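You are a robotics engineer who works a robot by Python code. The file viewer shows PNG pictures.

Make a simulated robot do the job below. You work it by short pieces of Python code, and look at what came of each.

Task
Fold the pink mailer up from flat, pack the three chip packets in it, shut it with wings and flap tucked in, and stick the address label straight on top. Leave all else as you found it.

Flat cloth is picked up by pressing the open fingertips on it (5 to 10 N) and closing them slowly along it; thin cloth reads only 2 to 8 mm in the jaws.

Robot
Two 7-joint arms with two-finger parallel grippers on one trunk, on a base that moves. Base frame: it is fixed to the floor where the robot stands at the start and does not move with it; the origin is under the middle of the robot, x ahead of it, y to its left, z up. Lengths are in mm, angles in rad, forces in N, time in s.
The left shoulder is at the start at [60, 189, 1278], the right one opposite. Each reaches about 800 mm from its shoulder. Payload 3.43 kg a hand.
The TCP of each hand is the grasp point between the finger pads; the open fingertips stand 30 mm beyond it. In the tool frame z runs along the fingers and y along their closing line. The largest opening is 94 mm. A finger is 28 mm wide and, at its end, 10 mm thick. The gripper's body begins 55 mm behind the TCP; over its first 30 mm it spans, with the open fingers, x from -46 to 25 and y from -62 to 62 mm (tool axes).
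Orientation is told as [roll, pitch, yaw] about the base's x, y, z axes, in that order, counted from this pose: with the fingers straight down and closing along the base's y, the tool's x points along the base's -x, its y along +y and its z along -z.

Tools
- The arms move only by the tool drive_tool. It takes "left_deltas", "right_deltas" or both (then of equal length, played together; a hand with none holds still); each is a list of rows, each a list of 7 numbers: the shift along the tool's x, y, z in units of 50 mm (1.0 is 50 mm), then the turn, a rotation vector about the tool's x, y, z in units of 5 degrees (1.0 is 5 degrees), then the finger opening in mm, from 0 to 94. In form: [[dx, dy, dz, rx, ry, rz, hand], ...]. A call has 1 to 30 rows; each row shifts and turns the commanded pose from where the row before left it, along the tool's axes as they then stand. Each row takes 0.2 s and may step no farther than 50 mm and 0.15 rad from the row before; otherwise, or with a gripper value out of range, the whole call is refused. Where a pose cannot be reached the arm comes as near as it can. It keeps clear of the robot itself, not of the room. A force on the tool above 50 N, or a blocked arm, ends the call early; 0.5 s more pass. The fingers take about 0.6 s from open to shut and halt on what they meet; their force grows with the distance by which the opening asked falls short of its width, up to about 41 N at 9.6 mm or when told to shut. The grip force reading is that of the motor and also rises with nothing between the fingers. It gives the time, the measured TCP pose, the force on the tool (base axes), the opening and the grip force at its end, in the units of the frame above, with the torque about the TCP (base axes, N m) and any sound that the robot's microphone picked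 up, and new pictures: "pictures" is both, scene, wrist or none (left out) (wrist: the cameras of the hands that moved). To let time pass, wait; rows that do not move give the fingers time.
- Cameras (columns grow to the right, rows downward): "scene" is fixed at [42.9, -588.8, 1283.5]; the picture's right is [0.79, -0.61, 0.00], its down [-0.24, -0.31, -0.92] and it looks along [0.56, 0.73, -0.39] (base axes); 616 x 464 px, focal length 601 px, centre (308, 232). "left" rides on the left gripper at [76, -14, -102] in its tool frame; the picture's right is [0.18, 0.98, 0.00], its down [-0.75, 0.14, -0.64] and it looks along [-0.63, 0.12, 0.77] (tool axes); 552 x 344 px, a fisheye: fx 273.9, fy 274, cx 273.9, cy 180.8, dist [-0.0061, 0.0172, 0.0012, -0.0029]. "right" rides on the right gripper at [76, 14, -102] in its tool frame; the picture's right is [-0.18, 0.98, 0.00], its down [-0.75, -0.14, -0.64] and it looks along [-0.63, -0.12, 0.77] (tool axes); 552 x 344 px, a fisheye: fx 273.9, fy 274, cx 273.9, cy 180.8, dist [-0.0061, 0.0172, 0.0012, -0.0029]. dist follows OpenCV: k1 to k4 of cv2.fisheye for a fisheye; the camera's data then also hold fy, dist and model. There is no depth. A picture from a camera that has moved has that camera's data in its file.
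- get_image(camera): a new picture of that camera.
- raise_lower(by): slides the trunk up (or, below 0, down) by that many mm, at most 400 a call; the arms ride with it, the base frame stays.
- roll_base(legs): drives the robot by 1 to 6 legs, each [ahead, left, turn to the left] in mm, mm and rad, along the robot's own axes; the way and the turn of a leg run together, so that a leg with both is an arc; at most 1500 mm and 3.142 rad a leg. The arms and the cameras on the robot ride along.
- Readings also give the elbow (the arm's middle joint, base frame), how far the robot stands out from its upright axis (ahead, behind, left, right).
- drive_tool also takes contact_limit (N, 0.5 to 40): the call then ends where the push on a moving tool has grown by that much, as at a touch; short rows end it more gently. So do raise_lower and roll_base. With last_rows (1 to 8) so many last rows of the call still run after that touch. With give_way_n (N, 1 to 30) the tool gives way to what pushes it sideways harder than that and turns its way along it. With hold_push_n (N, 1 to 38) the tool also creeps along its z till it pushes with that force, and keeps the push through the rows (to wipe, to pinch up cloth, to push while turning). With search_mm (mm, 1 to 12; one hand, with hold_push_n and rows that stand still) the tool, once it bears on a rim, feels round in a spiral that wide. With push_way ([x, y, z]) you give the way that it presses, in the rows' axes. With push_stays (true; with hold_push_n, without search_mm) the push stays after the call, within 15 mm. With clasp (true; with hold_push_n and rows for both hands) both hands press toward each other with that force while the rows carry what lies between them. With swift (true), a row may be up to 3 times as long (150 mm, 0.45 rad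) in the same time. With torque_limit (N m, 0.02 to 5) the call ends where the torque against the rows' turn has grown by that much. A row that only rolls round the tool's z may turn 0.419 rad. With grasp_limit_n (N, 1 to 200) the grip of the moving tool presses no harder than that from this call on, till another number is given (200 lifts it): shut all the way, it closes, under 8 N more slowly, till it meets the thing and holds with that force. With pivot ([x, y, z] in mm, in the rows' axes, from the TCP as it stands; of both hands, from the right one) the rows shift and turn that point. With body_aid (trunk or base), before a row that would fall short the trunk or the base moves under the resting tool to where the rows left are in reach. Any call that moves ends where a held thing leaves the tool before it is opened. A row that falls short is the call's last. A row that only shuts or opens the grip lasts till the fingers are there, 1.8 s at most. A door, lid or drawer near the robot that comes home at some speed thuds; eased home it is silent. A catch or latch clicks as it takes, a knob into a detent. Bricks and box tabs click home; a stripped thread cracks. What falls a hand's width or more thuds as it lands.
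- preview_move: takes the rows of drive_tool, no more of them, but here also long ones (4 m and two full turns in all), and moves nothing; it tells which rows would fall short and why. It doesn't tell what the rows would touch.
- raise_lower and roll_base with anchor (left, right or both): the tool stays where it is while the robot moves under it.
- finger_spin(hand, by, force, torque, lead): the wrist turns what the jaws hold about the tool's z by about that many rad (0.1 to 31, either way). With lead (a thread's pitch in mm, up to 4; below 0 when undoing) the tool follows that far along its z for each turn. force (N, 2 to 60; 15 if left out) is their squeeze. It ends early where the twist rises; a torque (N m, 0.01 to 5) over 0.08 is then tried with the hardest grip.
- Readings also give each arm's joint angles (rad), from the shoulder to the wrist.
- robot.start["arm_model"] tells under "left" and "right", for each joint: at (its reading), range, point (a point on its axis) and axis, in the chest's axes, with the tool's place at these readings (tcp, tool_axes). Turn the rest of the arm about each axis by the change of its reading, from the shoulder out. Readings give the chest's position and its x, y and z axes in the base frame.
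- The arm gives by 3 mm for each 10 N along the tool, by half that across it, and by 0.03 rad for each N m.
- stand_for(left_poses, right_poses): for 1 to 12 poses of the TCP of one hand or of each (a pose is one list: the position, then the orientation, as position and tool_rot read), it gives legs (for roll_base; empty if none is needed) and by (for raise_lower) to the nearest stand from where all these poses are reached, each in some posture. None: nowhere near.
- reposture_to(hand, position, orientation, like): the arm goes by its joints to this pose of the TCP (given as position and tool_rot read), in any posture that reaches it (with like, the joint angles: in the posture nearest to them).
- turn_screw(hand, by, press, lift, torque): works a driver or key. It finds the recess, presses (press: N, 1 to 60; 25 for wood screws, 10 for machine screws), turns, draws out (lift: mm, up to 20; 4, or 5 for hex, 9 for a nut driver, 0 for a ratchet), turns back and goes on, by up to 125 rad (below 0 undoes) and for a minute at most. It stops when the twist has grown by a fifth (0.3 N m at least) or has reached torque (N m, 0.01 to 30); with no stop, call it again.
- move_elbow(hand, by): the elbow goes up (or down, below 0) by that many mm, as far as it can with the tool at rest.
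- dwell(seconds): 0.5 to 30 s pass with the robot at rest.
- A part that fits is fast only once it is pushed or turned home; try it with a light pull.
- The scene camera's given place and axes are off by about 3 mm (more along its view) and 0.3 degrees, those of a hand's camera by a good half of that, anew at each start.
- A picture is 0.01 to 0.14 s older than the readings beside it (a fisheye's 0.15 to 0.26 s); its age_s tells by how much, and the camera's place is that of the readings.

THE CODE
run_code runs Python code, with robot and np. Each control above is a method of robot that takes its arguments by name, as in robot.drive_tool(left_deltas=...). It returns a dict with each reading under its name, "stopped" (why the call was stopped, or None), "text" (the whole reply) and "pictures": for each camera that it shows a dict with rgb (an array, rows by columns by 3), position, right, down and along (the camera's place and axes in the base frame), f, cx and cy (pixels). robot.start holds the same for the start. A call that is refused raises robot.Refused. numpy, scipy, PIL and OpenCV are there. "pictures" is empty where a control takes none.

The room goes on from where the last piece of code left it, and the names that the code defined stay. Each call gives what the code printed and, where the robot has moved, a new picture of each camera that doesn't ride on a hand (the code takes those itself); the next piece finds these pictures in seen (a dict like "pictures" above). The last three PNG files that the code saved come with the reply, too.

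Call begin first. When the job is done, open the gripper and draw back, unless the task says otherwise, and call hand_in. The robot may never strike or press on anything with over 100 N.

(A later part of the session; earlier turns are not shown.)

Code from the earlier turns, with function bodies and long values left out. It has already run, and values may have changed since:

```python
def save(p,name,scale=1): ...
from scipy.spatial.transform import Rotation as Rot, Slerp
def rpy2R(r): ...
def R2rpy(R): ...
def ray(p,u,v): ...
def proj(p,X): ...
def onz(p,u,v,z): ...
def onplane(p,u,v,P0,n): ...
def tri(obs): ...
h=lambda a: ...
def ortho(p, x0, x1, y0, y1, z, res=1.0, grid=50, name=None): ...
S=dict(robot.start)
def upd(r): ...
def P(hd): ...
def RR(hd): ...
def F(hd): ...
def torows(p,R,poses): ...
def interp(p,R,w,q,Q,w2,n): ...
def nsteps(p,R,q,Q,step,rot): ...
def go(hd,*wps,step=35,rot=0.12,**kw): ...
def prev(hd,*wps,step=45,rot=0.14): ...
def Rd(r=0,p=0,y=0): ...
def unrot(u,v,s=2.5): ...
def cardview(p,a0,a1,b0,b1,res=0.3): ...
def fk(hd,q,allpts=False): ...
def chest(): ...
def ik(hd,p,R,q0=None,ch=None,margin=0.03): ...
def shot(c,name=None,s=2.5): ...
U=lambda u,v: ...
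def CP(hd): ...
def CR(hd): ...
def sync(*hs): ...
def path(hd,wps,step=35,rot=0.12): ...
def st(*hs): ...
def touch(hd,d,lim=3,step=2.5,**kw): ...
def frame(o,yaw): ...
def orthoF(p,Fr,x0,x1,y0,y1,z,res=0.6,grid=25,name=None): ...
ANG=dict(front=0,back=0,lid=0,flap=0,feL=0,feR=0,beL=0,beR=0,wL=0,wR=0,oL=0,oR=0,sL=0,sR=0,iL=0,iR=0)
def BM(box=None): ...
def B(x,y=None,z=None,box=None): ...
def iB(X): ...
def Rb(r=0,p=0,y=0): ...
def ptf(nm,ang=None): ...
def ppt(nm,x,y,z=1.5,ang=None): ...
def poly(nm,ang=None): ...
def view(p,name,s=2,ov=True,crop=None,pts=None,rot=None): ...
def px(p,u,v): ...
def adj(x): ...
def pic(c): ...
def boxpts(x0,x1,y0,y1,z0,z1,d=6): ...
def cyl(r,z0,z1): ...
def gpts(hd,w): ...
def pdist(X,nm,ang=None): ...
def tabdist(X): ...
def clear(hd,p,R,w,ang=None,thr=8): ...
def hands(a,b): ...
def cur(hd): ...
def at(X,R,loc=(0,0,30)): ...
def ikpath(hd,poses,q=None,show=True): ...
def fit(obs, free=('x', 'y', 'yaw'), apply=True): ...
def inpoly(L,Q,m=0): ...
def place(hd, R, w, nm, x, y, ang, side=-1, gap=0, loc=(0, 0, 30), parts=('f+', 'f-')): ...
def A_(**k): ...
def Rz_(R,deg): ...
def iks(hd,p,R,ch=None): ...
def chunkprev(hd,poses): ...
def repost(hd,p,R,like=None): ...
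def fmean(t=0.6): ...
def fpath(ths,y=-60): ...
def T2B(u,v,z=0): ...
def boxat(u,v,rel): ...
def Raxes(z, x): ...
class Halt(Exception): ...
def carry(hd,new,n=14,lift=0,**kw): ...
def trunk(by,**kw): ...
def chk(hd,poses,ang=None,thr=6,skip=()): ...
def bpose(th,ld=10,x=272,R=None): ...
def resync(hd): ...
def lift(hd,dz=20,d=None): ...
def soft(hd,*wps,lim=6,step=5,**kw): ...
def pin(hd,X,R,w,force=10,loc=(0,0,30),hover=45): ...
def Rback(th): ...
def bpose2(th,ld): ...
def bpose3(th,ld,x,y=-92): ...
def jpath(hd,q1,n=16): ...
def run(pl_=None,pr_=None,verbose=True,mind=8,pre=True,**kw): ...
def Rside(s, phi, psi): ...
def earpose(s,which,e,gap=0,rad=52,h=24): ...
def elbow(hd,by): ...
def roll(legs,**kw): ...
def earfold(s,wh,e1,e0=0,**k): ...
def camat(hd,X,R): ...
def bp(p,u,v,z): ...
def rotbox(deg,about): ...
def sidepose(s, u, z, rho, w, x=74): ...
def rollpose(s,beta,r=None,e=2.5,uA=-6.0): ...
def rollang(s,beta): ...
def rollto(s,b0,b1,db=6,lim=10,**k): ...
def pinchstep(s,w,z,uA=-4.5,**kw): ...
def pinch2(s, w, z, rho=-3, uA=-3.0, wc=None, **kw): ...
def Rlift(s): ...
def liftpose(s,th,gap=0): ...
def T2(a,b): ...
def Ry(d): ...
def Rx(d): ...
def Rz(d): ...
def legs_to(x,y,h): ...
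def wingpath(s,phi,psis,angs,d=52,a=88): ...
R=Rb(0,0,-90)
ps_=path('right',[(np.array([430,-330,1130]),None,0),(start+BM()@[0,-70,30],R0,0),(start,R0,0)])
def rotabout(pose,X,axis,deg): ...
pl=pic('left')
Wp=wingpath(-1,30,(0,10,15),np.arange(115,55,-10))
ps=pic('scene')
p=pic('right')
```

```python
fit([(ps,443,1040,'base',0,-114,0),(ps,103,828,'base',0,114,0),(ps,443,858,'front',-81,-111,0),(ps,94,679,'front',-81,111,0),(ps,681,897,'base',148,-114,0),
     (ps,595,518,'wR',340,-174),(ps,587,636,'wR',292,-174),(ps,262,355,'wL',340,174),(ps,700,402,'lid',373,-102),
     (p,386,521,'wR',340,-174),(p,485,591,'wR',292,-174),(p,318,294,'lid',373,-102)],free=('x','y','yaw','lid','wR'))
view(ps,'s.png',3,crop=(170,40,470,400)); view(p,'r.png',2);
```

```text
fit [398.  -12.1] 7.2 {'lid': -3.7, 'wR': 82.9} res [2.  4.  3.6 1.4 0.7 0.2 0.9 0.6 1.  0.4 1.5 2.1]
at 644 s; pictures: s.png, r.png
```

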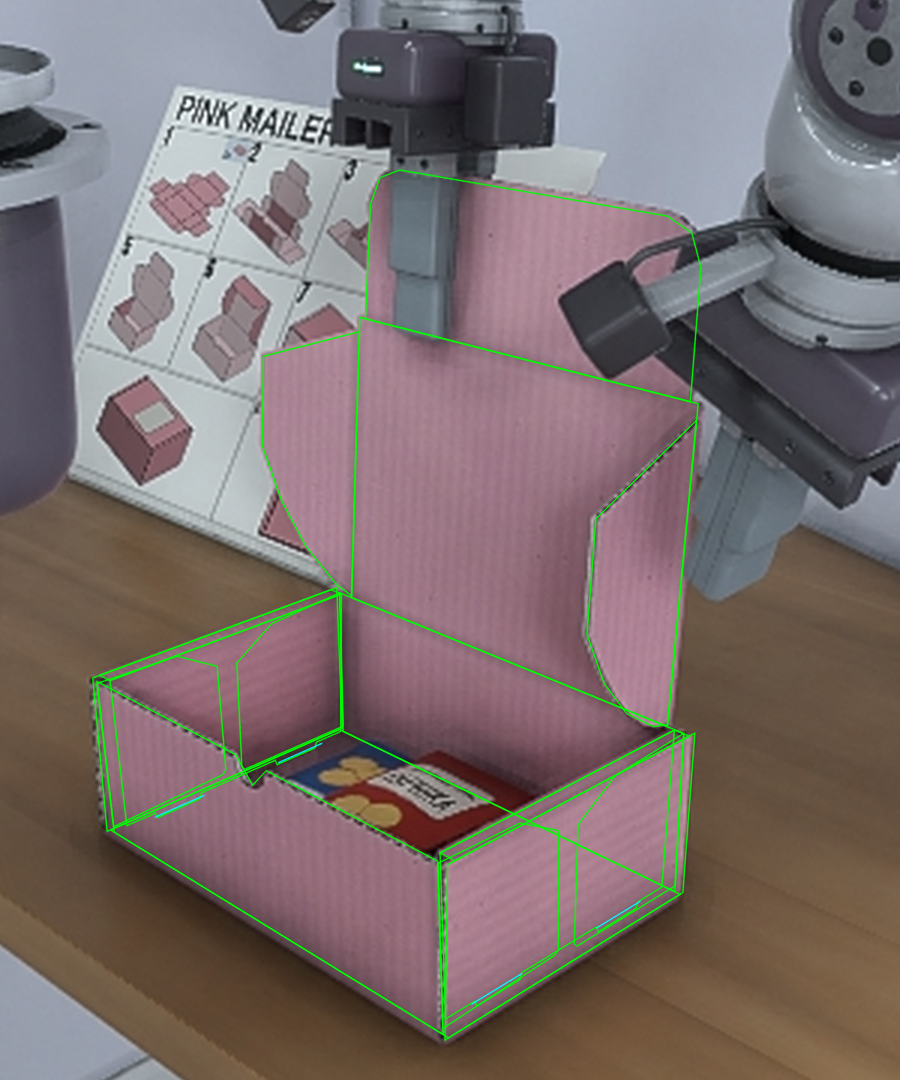

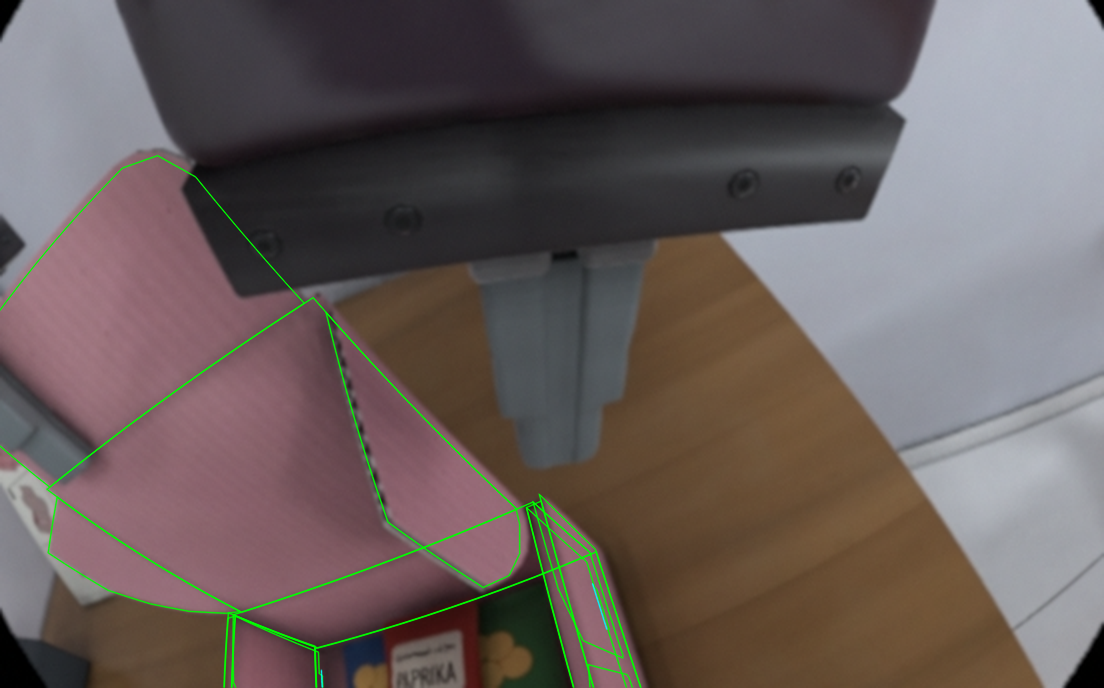

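```python
go('left',(None,None,50),(None,None,50),verbose=False)
go('left',(CP('left')+BM()@[3,0,105],None),(B(120,230,350),Rb(0,0,-30),20),step=25,verbose=False)
ANG['lid']=-1
R=Rb(0,0,90)
ps_=path('right',[(B(110,-200,330),Rb(0,0,30),50),(B(149,-150,365),R,50),(B(149,-45,360),R,50)])
chk('right',ps_,thr=15); print(min(hands(cur('left'),x) for x in ps_)); run(None,ps_)
ps=pic('scene'); view(ps,'s.png',3,crop=(170,40,470,400));
p=pic('right'); view(p,'r.png',2)
```

```text
Traceback (most recent call last):
  File "code144", line 3, in <module>
    go('left',(CP('left')+BM()@[3,0,105],None),(B(120,230,350),Rb(0,0,-30),20),step=25,verbose=False)
    ~~^^^^^^^^^^^^^^^^^^^^^^^^^^^^^^^^^^^^^^^^^^^^^^^^^^^^^^^^^^^^^^^^^^^^^^^^^^^^^^^^^^^^^^^^^^^^^^^
  File "code4", line 52, in go
    return run(ps_ if hd=='left' else None, ps_ if hd=='right' else None,**kw)
  File "code55", line 9, in run
    if 'every row is in reach' not in t: raise Halt('preview: '+t)
                                         ^^^^^^^^^^^^^^^^^^^^^^^^^
Halt: preview: left hand would fall short: row 5 (row 5: joint 3, 6 at its end (1 is at the shoulder); short by 12.0 mm and 0.017 rad; another posture of the arm reaches the last pose; with body_aid the robot looks for a place from which the rows are in reach)
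at 645 s; pictures: scene
```

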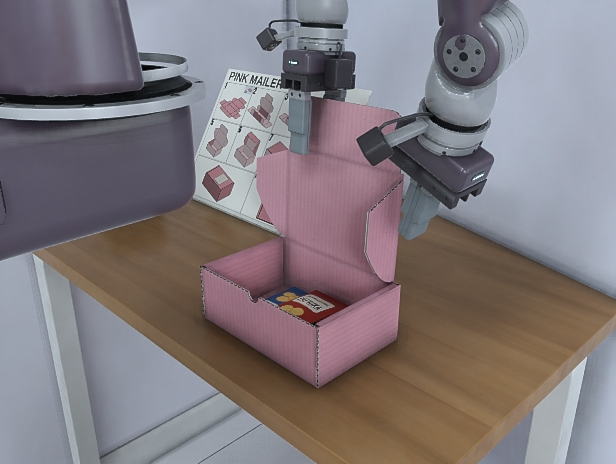

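```python
def Rlean(pitch,yaw,roll=0): return BM()@Ry(pitch)@Rx(roll)@Rd(0,0,yaw)
go('left',(B(156,50,300),Rlean(-2,-90)),(B(154,70,350),Rlean(-4,-90)),(B(130,230,340),Rlean(-4,-30),20),step=25,verbose=False)
ANG['lid']=-1
R=Rlean(-2,90)
ps_=path('right',[(B(110,-200,330),Rb(0,0,30),50),(B(149,-150,355),R,50),(B(149,-45,352),R,50)])
chk('right',ps_,thr=15); print(min(hands(cur('left'),x) for x in ps_)); run(None,ps_)
ps=pic('scene'); view(ps,'s.png',3,crop=(170,40,470,400));
p=pic('right'); view(p,'r.png',2)
```

```text
right rows 20 near: [(17, ['f-/flap 15']), (18, ['f-/flap 13']), (19, ['f-/flap 13'])]
89
Traceback (most recent call last):
  File "code145", line 7, in <module>
    chk('right',ps_,thr=15); print(min(hands(cur('left'),x) for x in ps_)); run(None,ps_)
                                                                            ~~~^^^^^^^^^^
  File "code55", line 9, in run
    if 'every row is in reach' not in t: raise Halt('preview: '+t)
                                         ^^^^^^^^^^^^^^^^^^^^^^^^^
Halt: preview: right hand would fall short: row 7, 8, 9, 10, 11, 12, 13, 14, 15, 16, 17, 18, 19, 20 (row 7: joint 6 at its end (1 is at the shoulder); short by 14.0 mm and 0.07 rad; no clear posture reaches the last pose from here; it does with the base 300.0 mm ahead and 0.0 to the left; it does with the tool turned by [0.07, -0.489, 0.157] rad about the base axes; with body_aid the robot looks for a place from which the rows are in reach)
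at 649 s; pictures: scene
```

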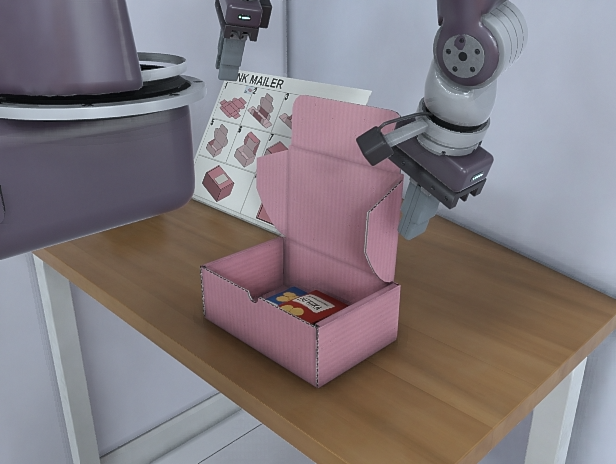

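```python
print(S['right_joint angles'],S['right_elbow'],S['chest position'],S['left_joint angles'])
ikpath('right',ps_)
for z in (330,):
    for pp in [path('right',[(B(100,-220,240),Rb(0,0,10),50)]),path('right',[(B(100,-220,240),Rb(0,0,10),50),(B(149,-150,355),Rlean(-5,90),50),(B(149,-45,352),Rlean(-5,90),50)])]:
        chunkprev('right',pp)
```

```text
[0.162, 0.469, 0.792, 1.627, 1.281, 0.424, -1.306] [388.9, -240.5, 1488.5] [75.3, -53.5, 1331.6] [-0.105, 0.375, 0.562, 1.496, -0.667, 0.792, 0.112]
right worst 69.6 last q [-0.31, 0.85, -0.21, 1.75, 0.1, 0.93, -1.44]
every row is in reach
right hand would fall short: row 8, 9, 10, 11, 12, 13, 14, 15, 16, 17, 18, 19, 20 (row 8: joint 6 at its end (1 is at the shoulder); short by 3.0 mm and 0.035 rad; no clear posture reaches the last pose from here; it does with the base 300.0 mm ahead and 0.0 to the left; it does with the tool turned by [0.07, -0.489, 0.157] rad about the base axes; with body_aid the robot looks for a place from which the rows are in reach)
at 649 s; pictures: scene
```

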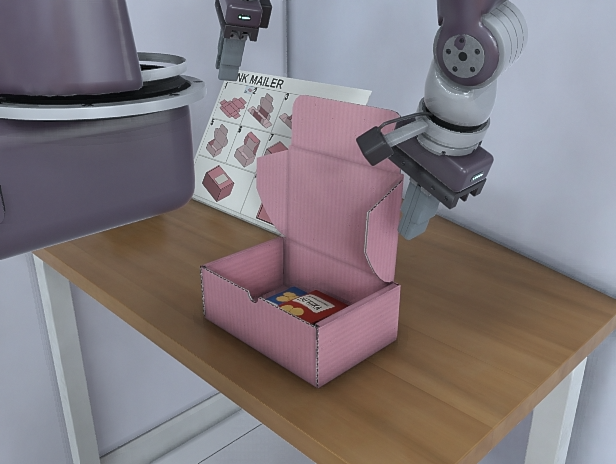

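```python
import types
def names(co):
    s=set(co.co_names)
    for k in co.co_consts:
        if isinstance(k,types.CodeType): s|=names(k)
    return s
G_=globals(); used={}
for n,f_ in list(G_.items()):
    if isinstance(f_,types.FunctionType) and f_.__code__.co_filename.startswith('code'):
        for m in names(f_.__code__):
            if m in G_ and not isinstance(G_[m],(types.FunctionType,types.ModuleType,type)): used.setdefault(m,[]).append(n)
print({k:v[:4] for k,v in used.items()})
print([ (n,[k for k,f_ in G_.items() if isinstance(f_,types.FunctionType) and n in names(f_.__code__)]) for n in ('Rx','Ry','Rz','T2')])
```

```text
{'R0': ['rpy2R', 'R2rpy'], 'T': ['R2rpy', 'torows', 'interp', 'nsteps'], 'robot': ['pic', 'run', 'prev', 'chunkprev'], 'SCADJ': ['pic'], 'S': ['upd', 'P', 'RR', 'F'], 'W': ['path', 'cur', '_run', 'carry'], 'BOX': ['B', 'BM', 'iB', 'Rb'], 'ZT': ['B', 'frame', 'iB', 'bp'], 'BL': ['cardview'], 'up': ['cardview'], 'e': ['cardview'], 'AM': ['fk', 'ik'], 'x': ['ik', 'fit'], 'CMD': ['CP', 'CR', 'sync', 'repost'], 's': ['m_'], 'PAN': ['ptf', 'poly', 'view', 'pdist'], 'ANG': ['ptf', 'f', 'fit', 'A_'], 'SLOTS': ['view'], 'SC0': ['adj'], 'TAB': ['tabdist', 'T2B'], 'Rf': ['fpath'], 'Rr': ['bpose'], 'R2': ['bpose3'], 'HD': ['earpose', 'earfold', 'liftpose', 'rollto'], 'CC': ['earpose', 'liftpose', 'rollang'], 'CAM': ['camat'], 'KNOWN': ['pinch2']}
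[('Rx', ['Rlean']), ('Ry', ['Rlean']), ('Rz', ['legs_to']), ('T2', [])]
at 649 s; pictures: none, as the robot has not moved
```

```python
R0=np.diag([-1.,1,-1])
for hd in ('left','right'):
    print(hd,np.round(P(hd)-CP(hd),1),np.round(np.degrees(Rot.from_matrix(RR(hd)@CR(hd).T).as_rotvec()),1))
st()
ps=pic('scene'); view(ps,'s.png',3,crop=(170,40,470,400));
R=Rlean(-2,90)
ps_=path('right',[(B(110,-200,330),Rb(0,0,30),50),(B(149,-150,355),R,50),(B(149,-45,355),R,50)])
chk('right',ps_,thr=15); print(min(hands(cur('left'),x) for x in ps_)); chunkprev('right',ps_)
```

```text
left [20.8  4.9  1.1] [-9.2 12.5 -2.9]
right [-0.1  4.1  1.7] [-16.7   0.   -5.9]
left [ 525.9  238.9 1179.9] rpy [ 25.    7.8 -19.3] F [ 0.3 -0.3  0.6] w 19.8 g 0.0 t 648.6 
right [ 519.7 -166.6 1048.3] rpy [22.9 -8.2  0.4] F [-0.4 -0.9  0. ] w 0.0 g 28.9 t 648.6 
right rows 20 near: []
68
right hand would fall short: row 19, 20 (row 19: joint 6 at its end (1 is at the shoulder); short by 18.0 mm and 0.0 rad; another posture of the arm reaches the last pose; with body_aid the robot looks for a place from which the rows are in reach)
at 649 s; pictures: scene, s.png
```

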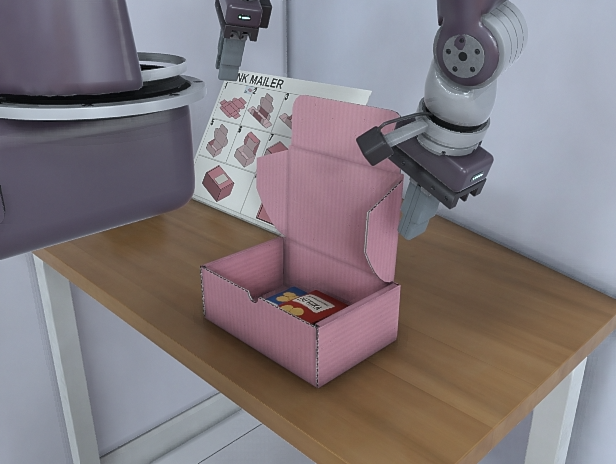

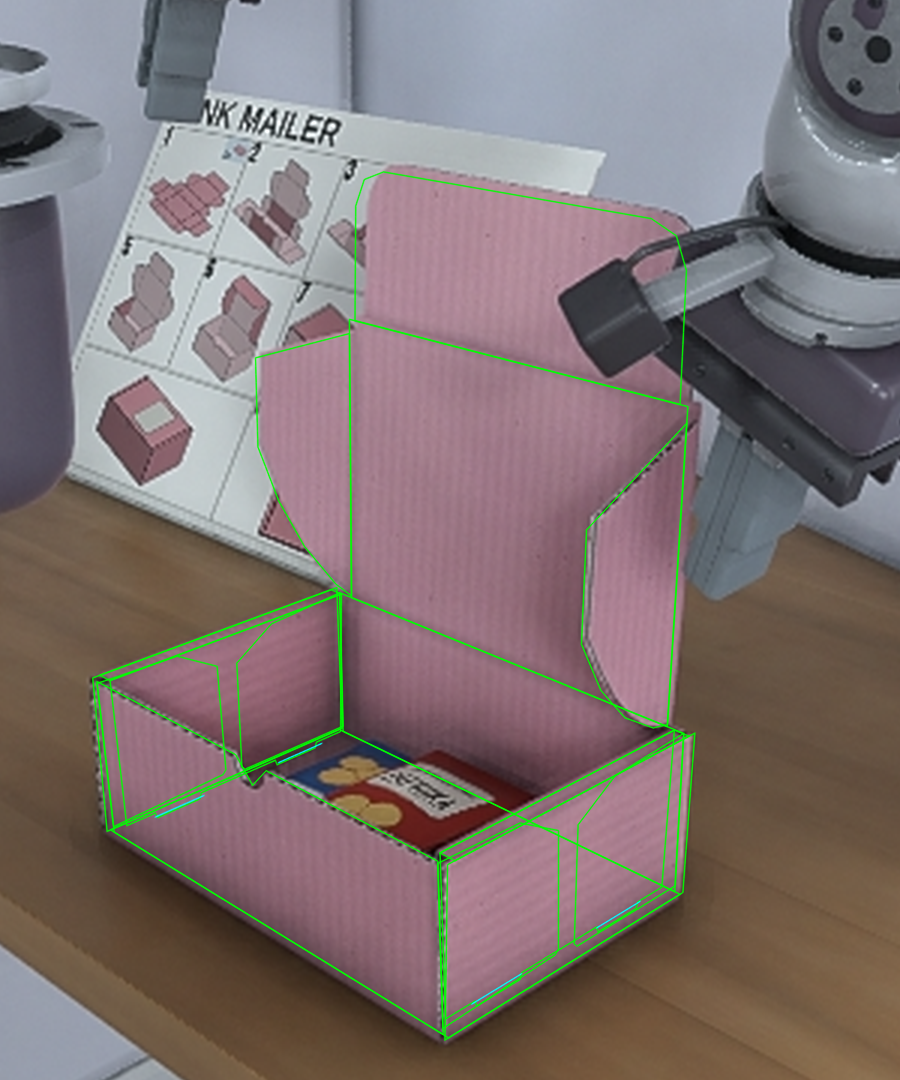

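```python
sync(); ANG['lid']=-3.5
go('left',(B(120,240,330),Rside(1,25,0),0))
R=Rlean(-5,90)
ps_=path('right',[(B(110,-200,320),Rlean(-5,30),50),(B(152,-150,350),R,50),(B(155,-45,350),R,50)])
chk('right',ps_,thr=15); print(min(hands(cur('left'),x) for x in ps_)); run(None,ps_)
for hd in ('left','right'):
    print(hd,np.round(P(hd)-CP(hd),1),np.round(np.degrees(Rot.from_matrix(RR(hd)@CR(hd).T).as_rotvec()),1))
p=pic('right'); view(p,'r.png',2)
```

```text
left [ 485.7  239.2 1168. ] rpy [-25.   -0.2   7.2] F [-0.7 -0.2 -0.1] w 0.0 g 27.0 t 651.5 
right rows 20 near: []
206
right [ 555.8  -36.6 1189.9] rpy [-4.9  0.5 97.2] F [ 0.  -0.3 -0.2] w 50.0 g 0.1 t 656.0 
left [-0.9 -0.6 -1.3] [-0.1 -0.1  0. ]
right [-1.2  0.6  1.1] [-0.4  0.1  0. ]
at 656 s; pictures: scene, r.png
```

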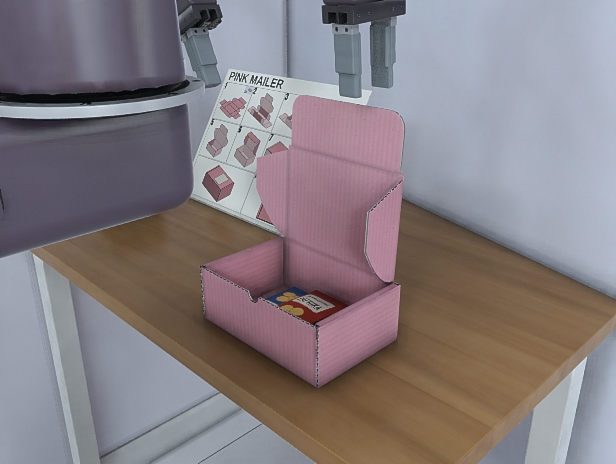

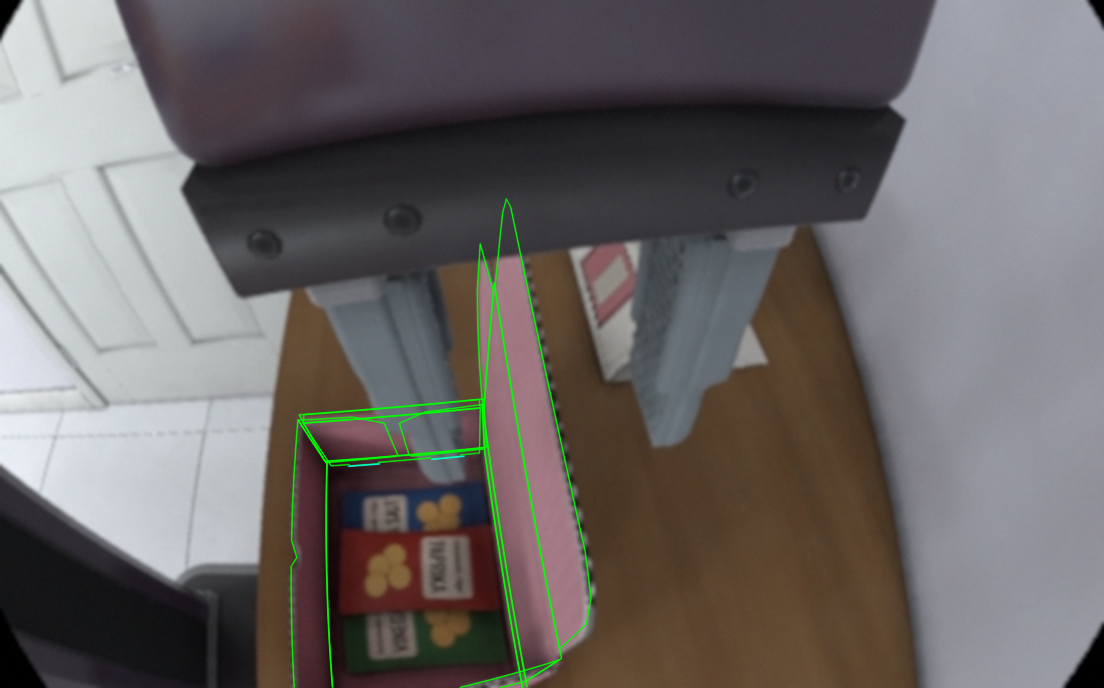

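```python
ANG['lid']=-4
go('right',(B(160,-45,335),Rlean(-2,90)),verbose=False)
soft('right',(B(162,-45,290),Rlean(3,90)),(B(160.3,-45,258),Rlean(4,90)),lim=4,step=8)
go('right',(None,None,20),(None,None,0),(None,None,0),grasp_limit_n=30)
Wp=wingpath(1,30,(0,10,15),np.arange(0,128,7))
Rw=Wp[0][1]; start=Wp[0][0]+BM()@[16,0,0]
ps_=path('left',[(start+BM()@[-10,55,110],Rw,0),(start+BM()@[0,25,40],Rw,0),(start,Rw,0)])
chk('left',ps_,thr=12); print(min(hands(x,cur('right')) for x in ps_+[w[:3] for w in Wp]))
# clearance to the card (plane through its bottom edge, leaning back 30 deg)
def carddist(hd,pose):
    G=np.concatenate(list(gpts(hd,pose[2]).values()))@pose[1].T+pose[0]
    a=np.array([605.5,610,841]); b=np.array([653.5,189,841]); t=np.array([756,627,1100.7])
    e1=(b-a)/np.linalg.norm(b-a); e2=t-a; e2-=e1*(e2@e1); L2=np.linalg.norm(e2); e2/=L2
    Q=a+np.clip((G-a)@e1,0,np.linalg.norm(b-a))[:,None]*e1+np.clip((G-a)@e2,0,L2)[:,None]*e2
    return round(float(np.linalg.norm(G-Q,axis=1).min()))
print('card',min(carddist('left',x) for x in ps_))
run(ps_,None)
p=pic('left'); view(p,'l.png',2)
ps=pic('scene'); view(ps,'s.png',3,crop=(170,40,470,400));
```

```text
right [ 562.2  -36.4 1097.1] rpy [ 4.1  0.3 97.3] F [-0.2  0.2 -0.3] w 50.0 g 0.0 t 660.8 
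right [ 560.8  -35.7 1096.7] rpy [ 3.8  0.3 97.2] F [0.  0.3 3.4] w 6.6 g 28.5 t 662.6 
left rows 7 near: []
81
card 145
left [ 561.4  181.1 1034.2] rpy [-29.9  -0.2   7.4] F [ 0.9 -0.3 -0.3] w 0.0 g 27.0 t 664.5
at 665 s; pictures: scene, l.png, s.png
```

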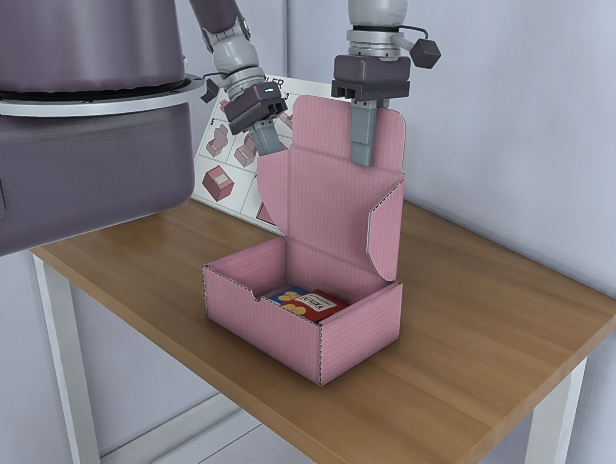

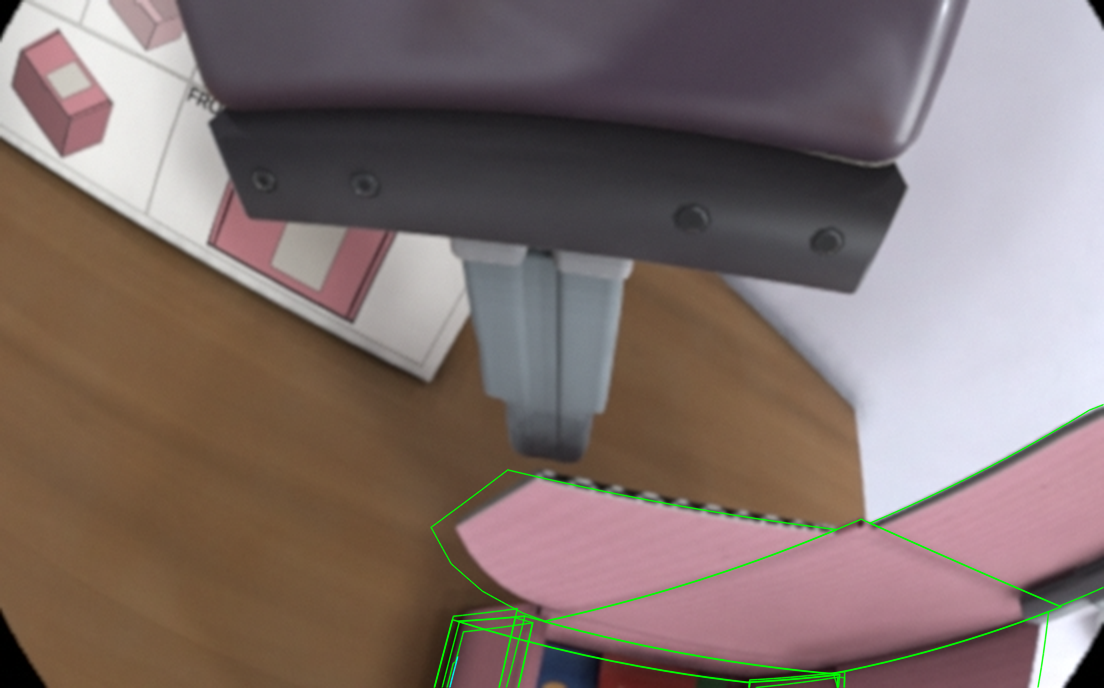

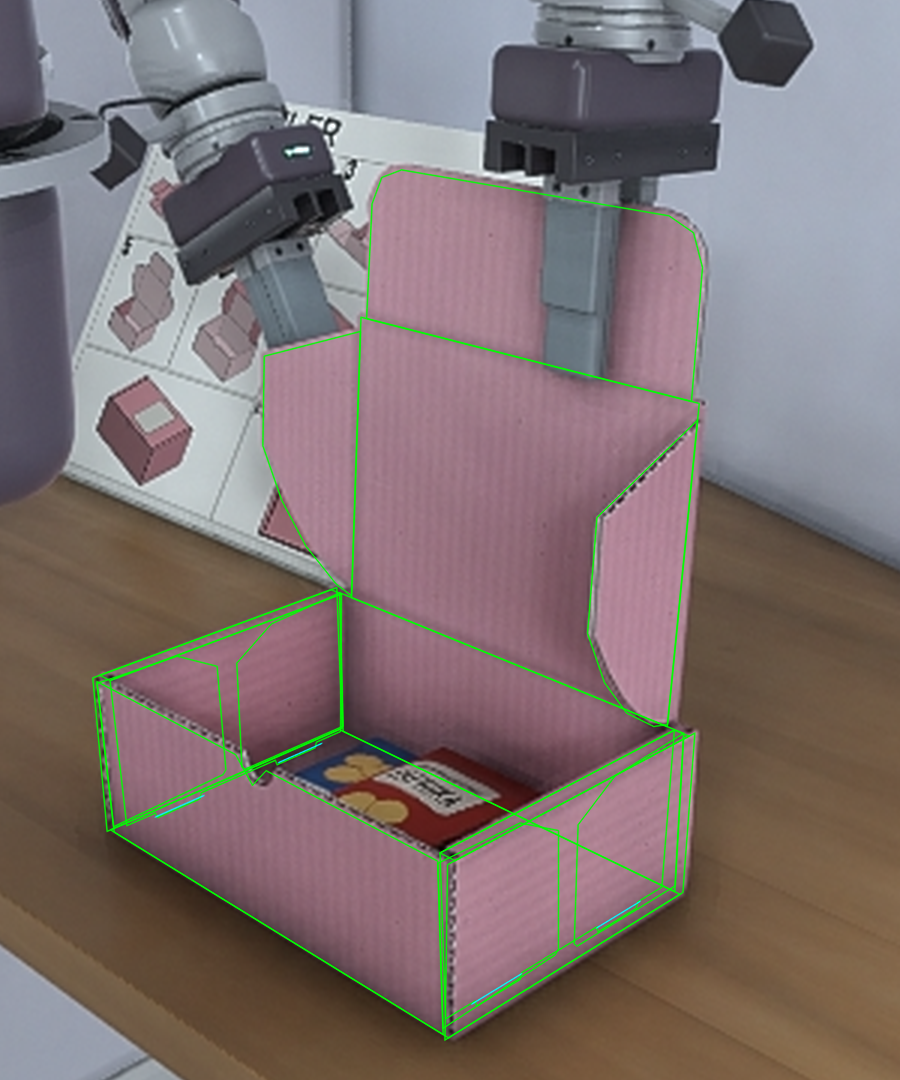

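```python
fit([(p,538,475,'wL',340,174),(p,457,527,'wL',292,174),(p,868,524,'lid',373,102),(p,541,610,'wL',229,102)],free=('x','y','lid'))
Wp=wingpath(1,30,(0,10,15),np.arange(0,66,5))
go('left',(Wp[0][0]+BM()@[12,0,0],Wp[0][1],0),verbose=False)
run([w[:3] for w in Wp],None,contact_limit=8); ANG['wL']=65; st('right')
ps=pic('scene'); view(ps,'s.png',3,crop=(170,40,470,400));
p=pic('left'); view(p,'l.png',2)
```

```text
fit [403.1 -15.3] 7.2 {'lid': -2.0} res [2.6 3.2 0.5 5.8]
left [ 489.7  150.3 1034.6] rpy [-30.3  -8.2  12.1] F [2.4 0.2 0.3] w 0.0 g 26.6 t 669.3 
right [ 560.3  -35.8 1096.7] rpy [ 4.   0.2 98.3] F [-1.7  0.7  3.9] w 6.6 g 29.4 t 669.3
at 669 s; pictures: scene, s.png, l.png
```

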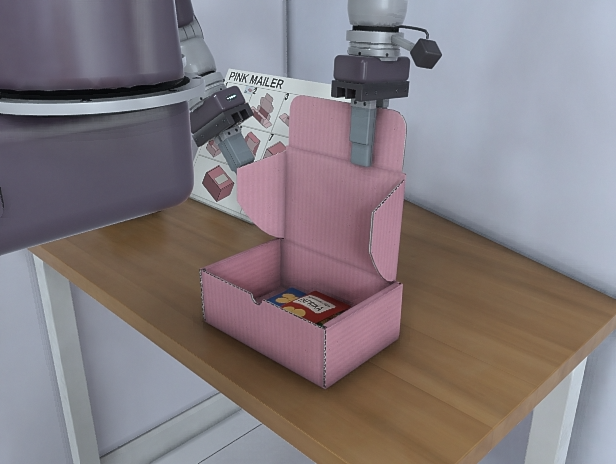

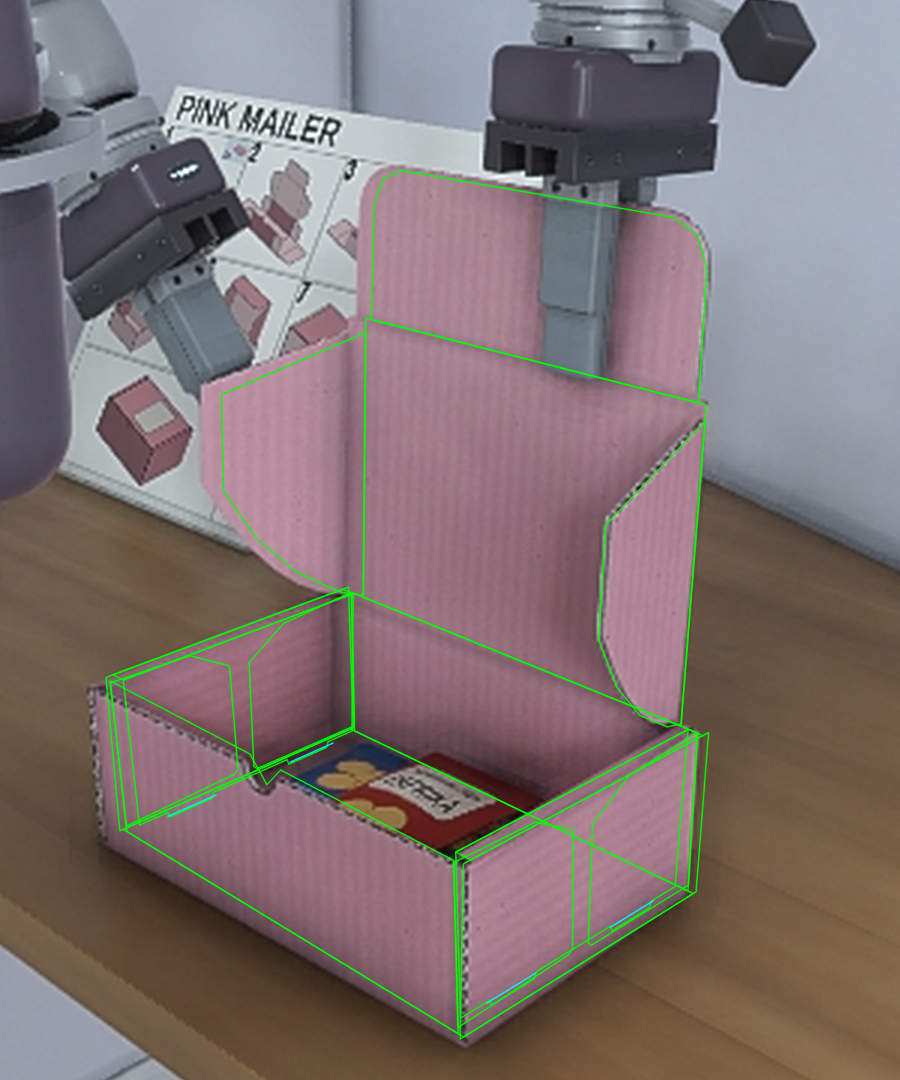

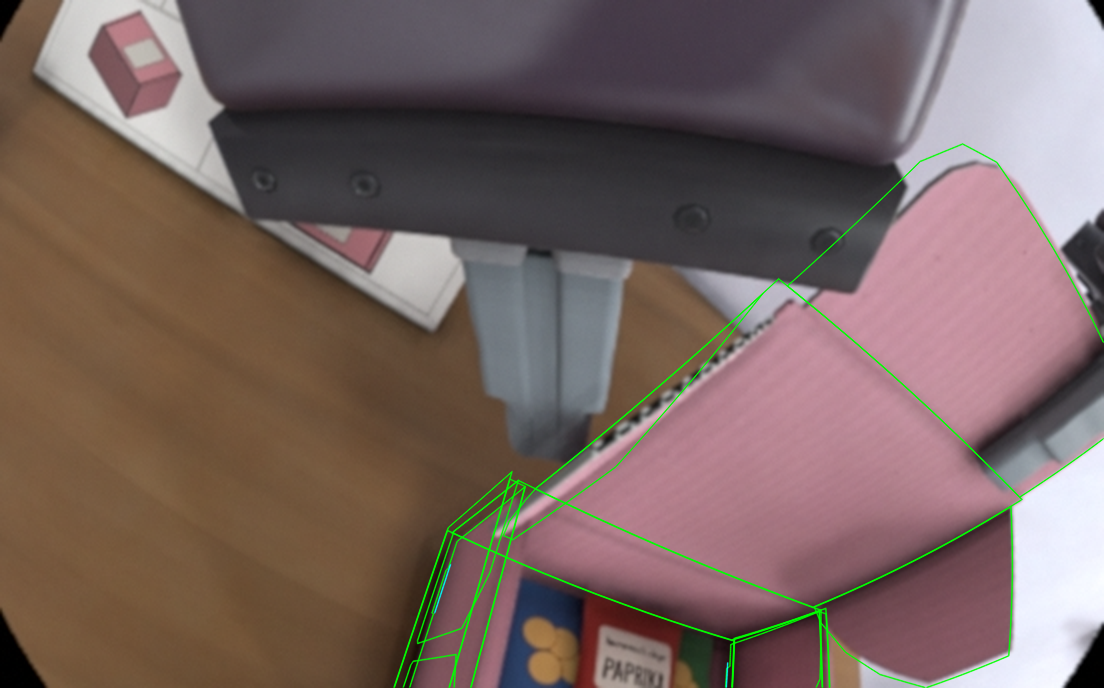

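```python
fit([(p,597,449,'wL',340,174),(p,496,536,'wL',292,174),(p,793,299,'lid',373,102),(p,1008,651,'wR',340,-174),(p,927,682,'wR',292,-174),(p,1018,501,'lid',373,-102),(p,731,640,'base',145,-105,3)],free=('x','y','yaw','lid','wL'))
view(p,'l0.png',2)
Wp=wingpath(1,30,(0,10,15),np.linspace(ANG['wL']+5,120,13))
print(min(hands(x[:3],cur('right')) for x in Wp))
run([w[:3] for w in Wp],None,contact_limit=8); ANG['wL']=120; st('right')
ps=pic('scene'); view(ps,'s.png',3,crop=(170,40,470,400));
p=pic('left'); view(p,'l.png',2)
```

```text
fit [403.7 -25.1] 9.3 {'lid': -1.7, 'wL': 54.2} res [1.9 1.3 1.2 1.5 1.6 2.9 1.1]
78
left [ 478.8   92.1 1035.5] rpy [-30.5 -10.9  15.9] F [ 1.3  3.7 -1.1] w 0.0 g 26.9 t 672.5 
right [ 561.5  -36.9 1097.7] rpy [ 3.8  0.2 97.8] F [-0.3 -1.6  3.9] w 6.6 g 29.0 t 672.5
at 672 s; pictures: scene, l0.png, s.png, l.png
```

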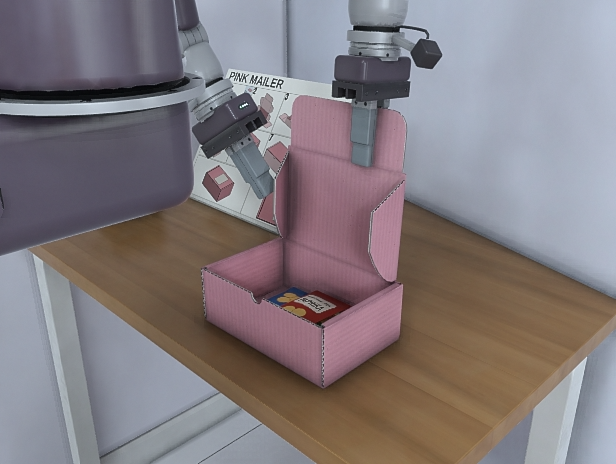

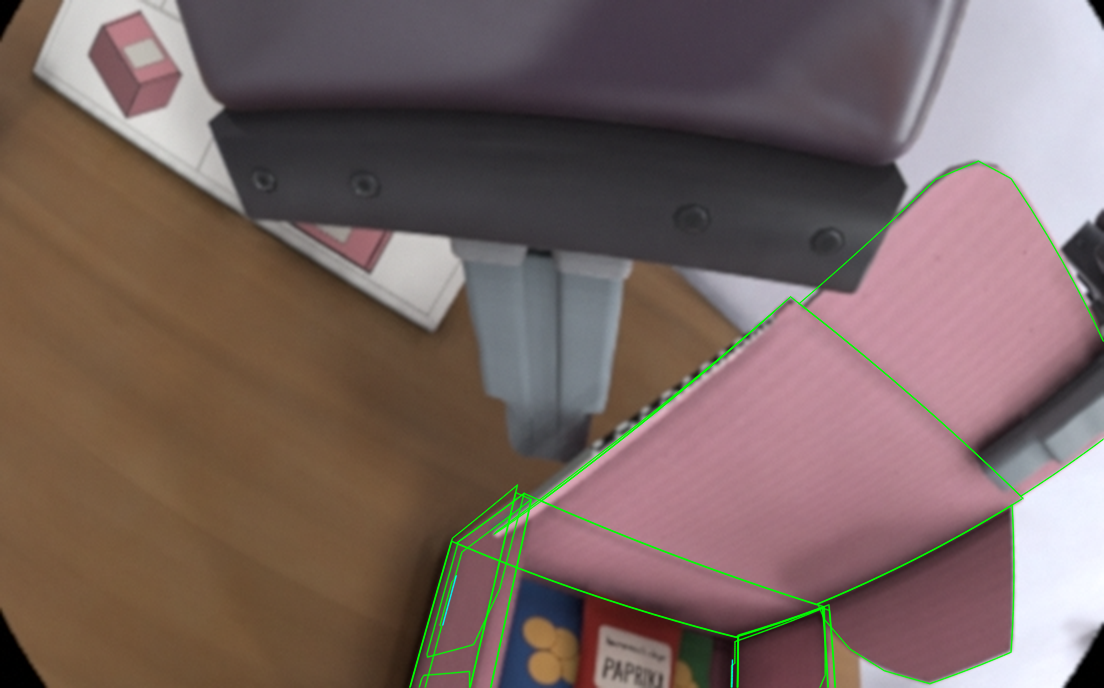

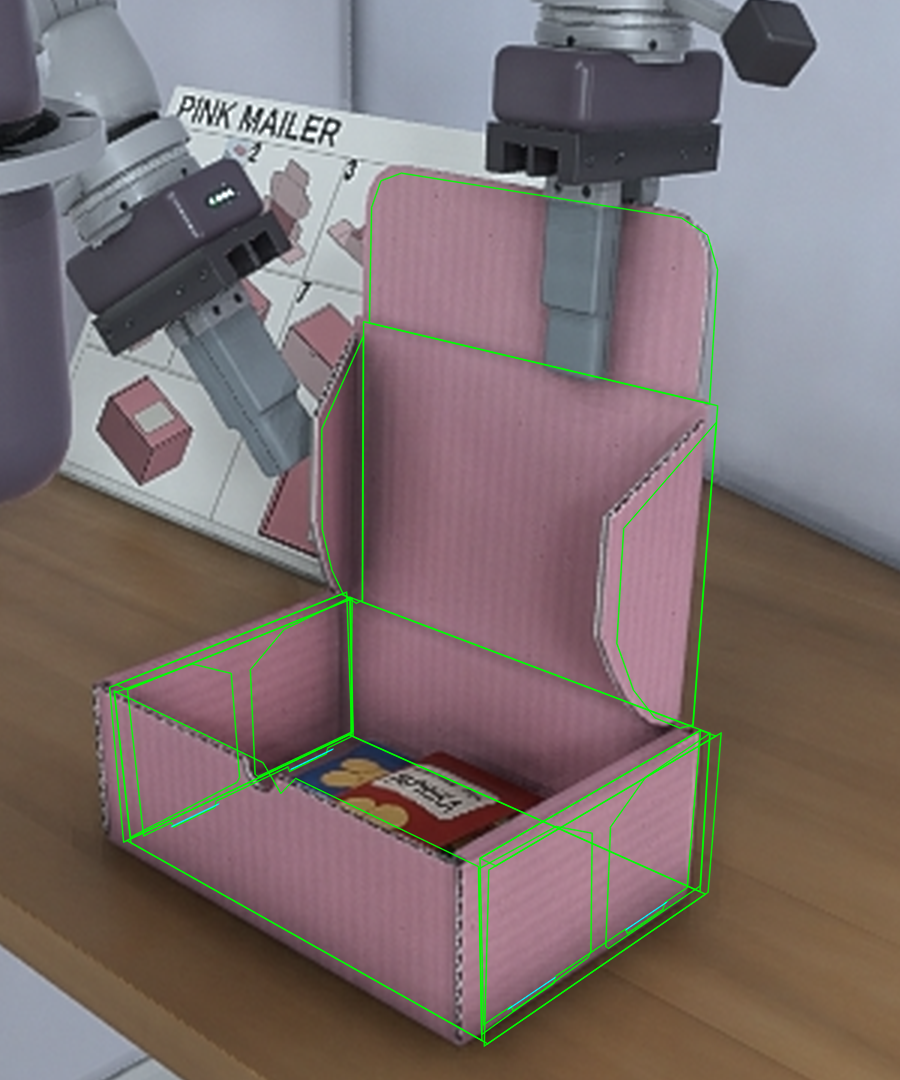

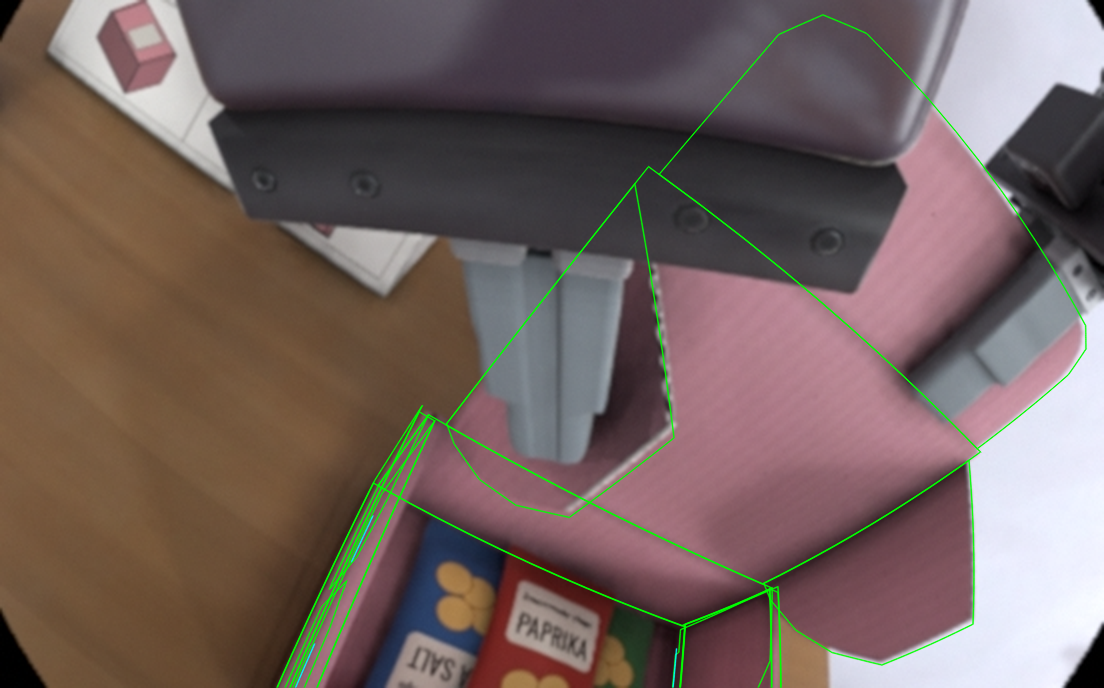

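```python
Wp=wingpath(1,30,(0,10,15),[122,124,124,124]+list(np.arange(115,55,-10)))
run([w[:3] for w in Wp],None); ANG['wL']=83
go('left',(CP('left')+BM()@[0,25,10],None),verbose=False)
ps=pic('scene'); view(ps,'s.png',3,crop=(170,40,470,400));
p=pic('left'); view(p,'l.png',2)
```

```text
left [ 484.1  143.2 1035.5] rpy [-30.3  -7.8  14. ] F [-0.3 -0.7  0.1] w 0.0 g 26.7 t 674.9
at 675 s; pictures: scene, s.png, l.png
```

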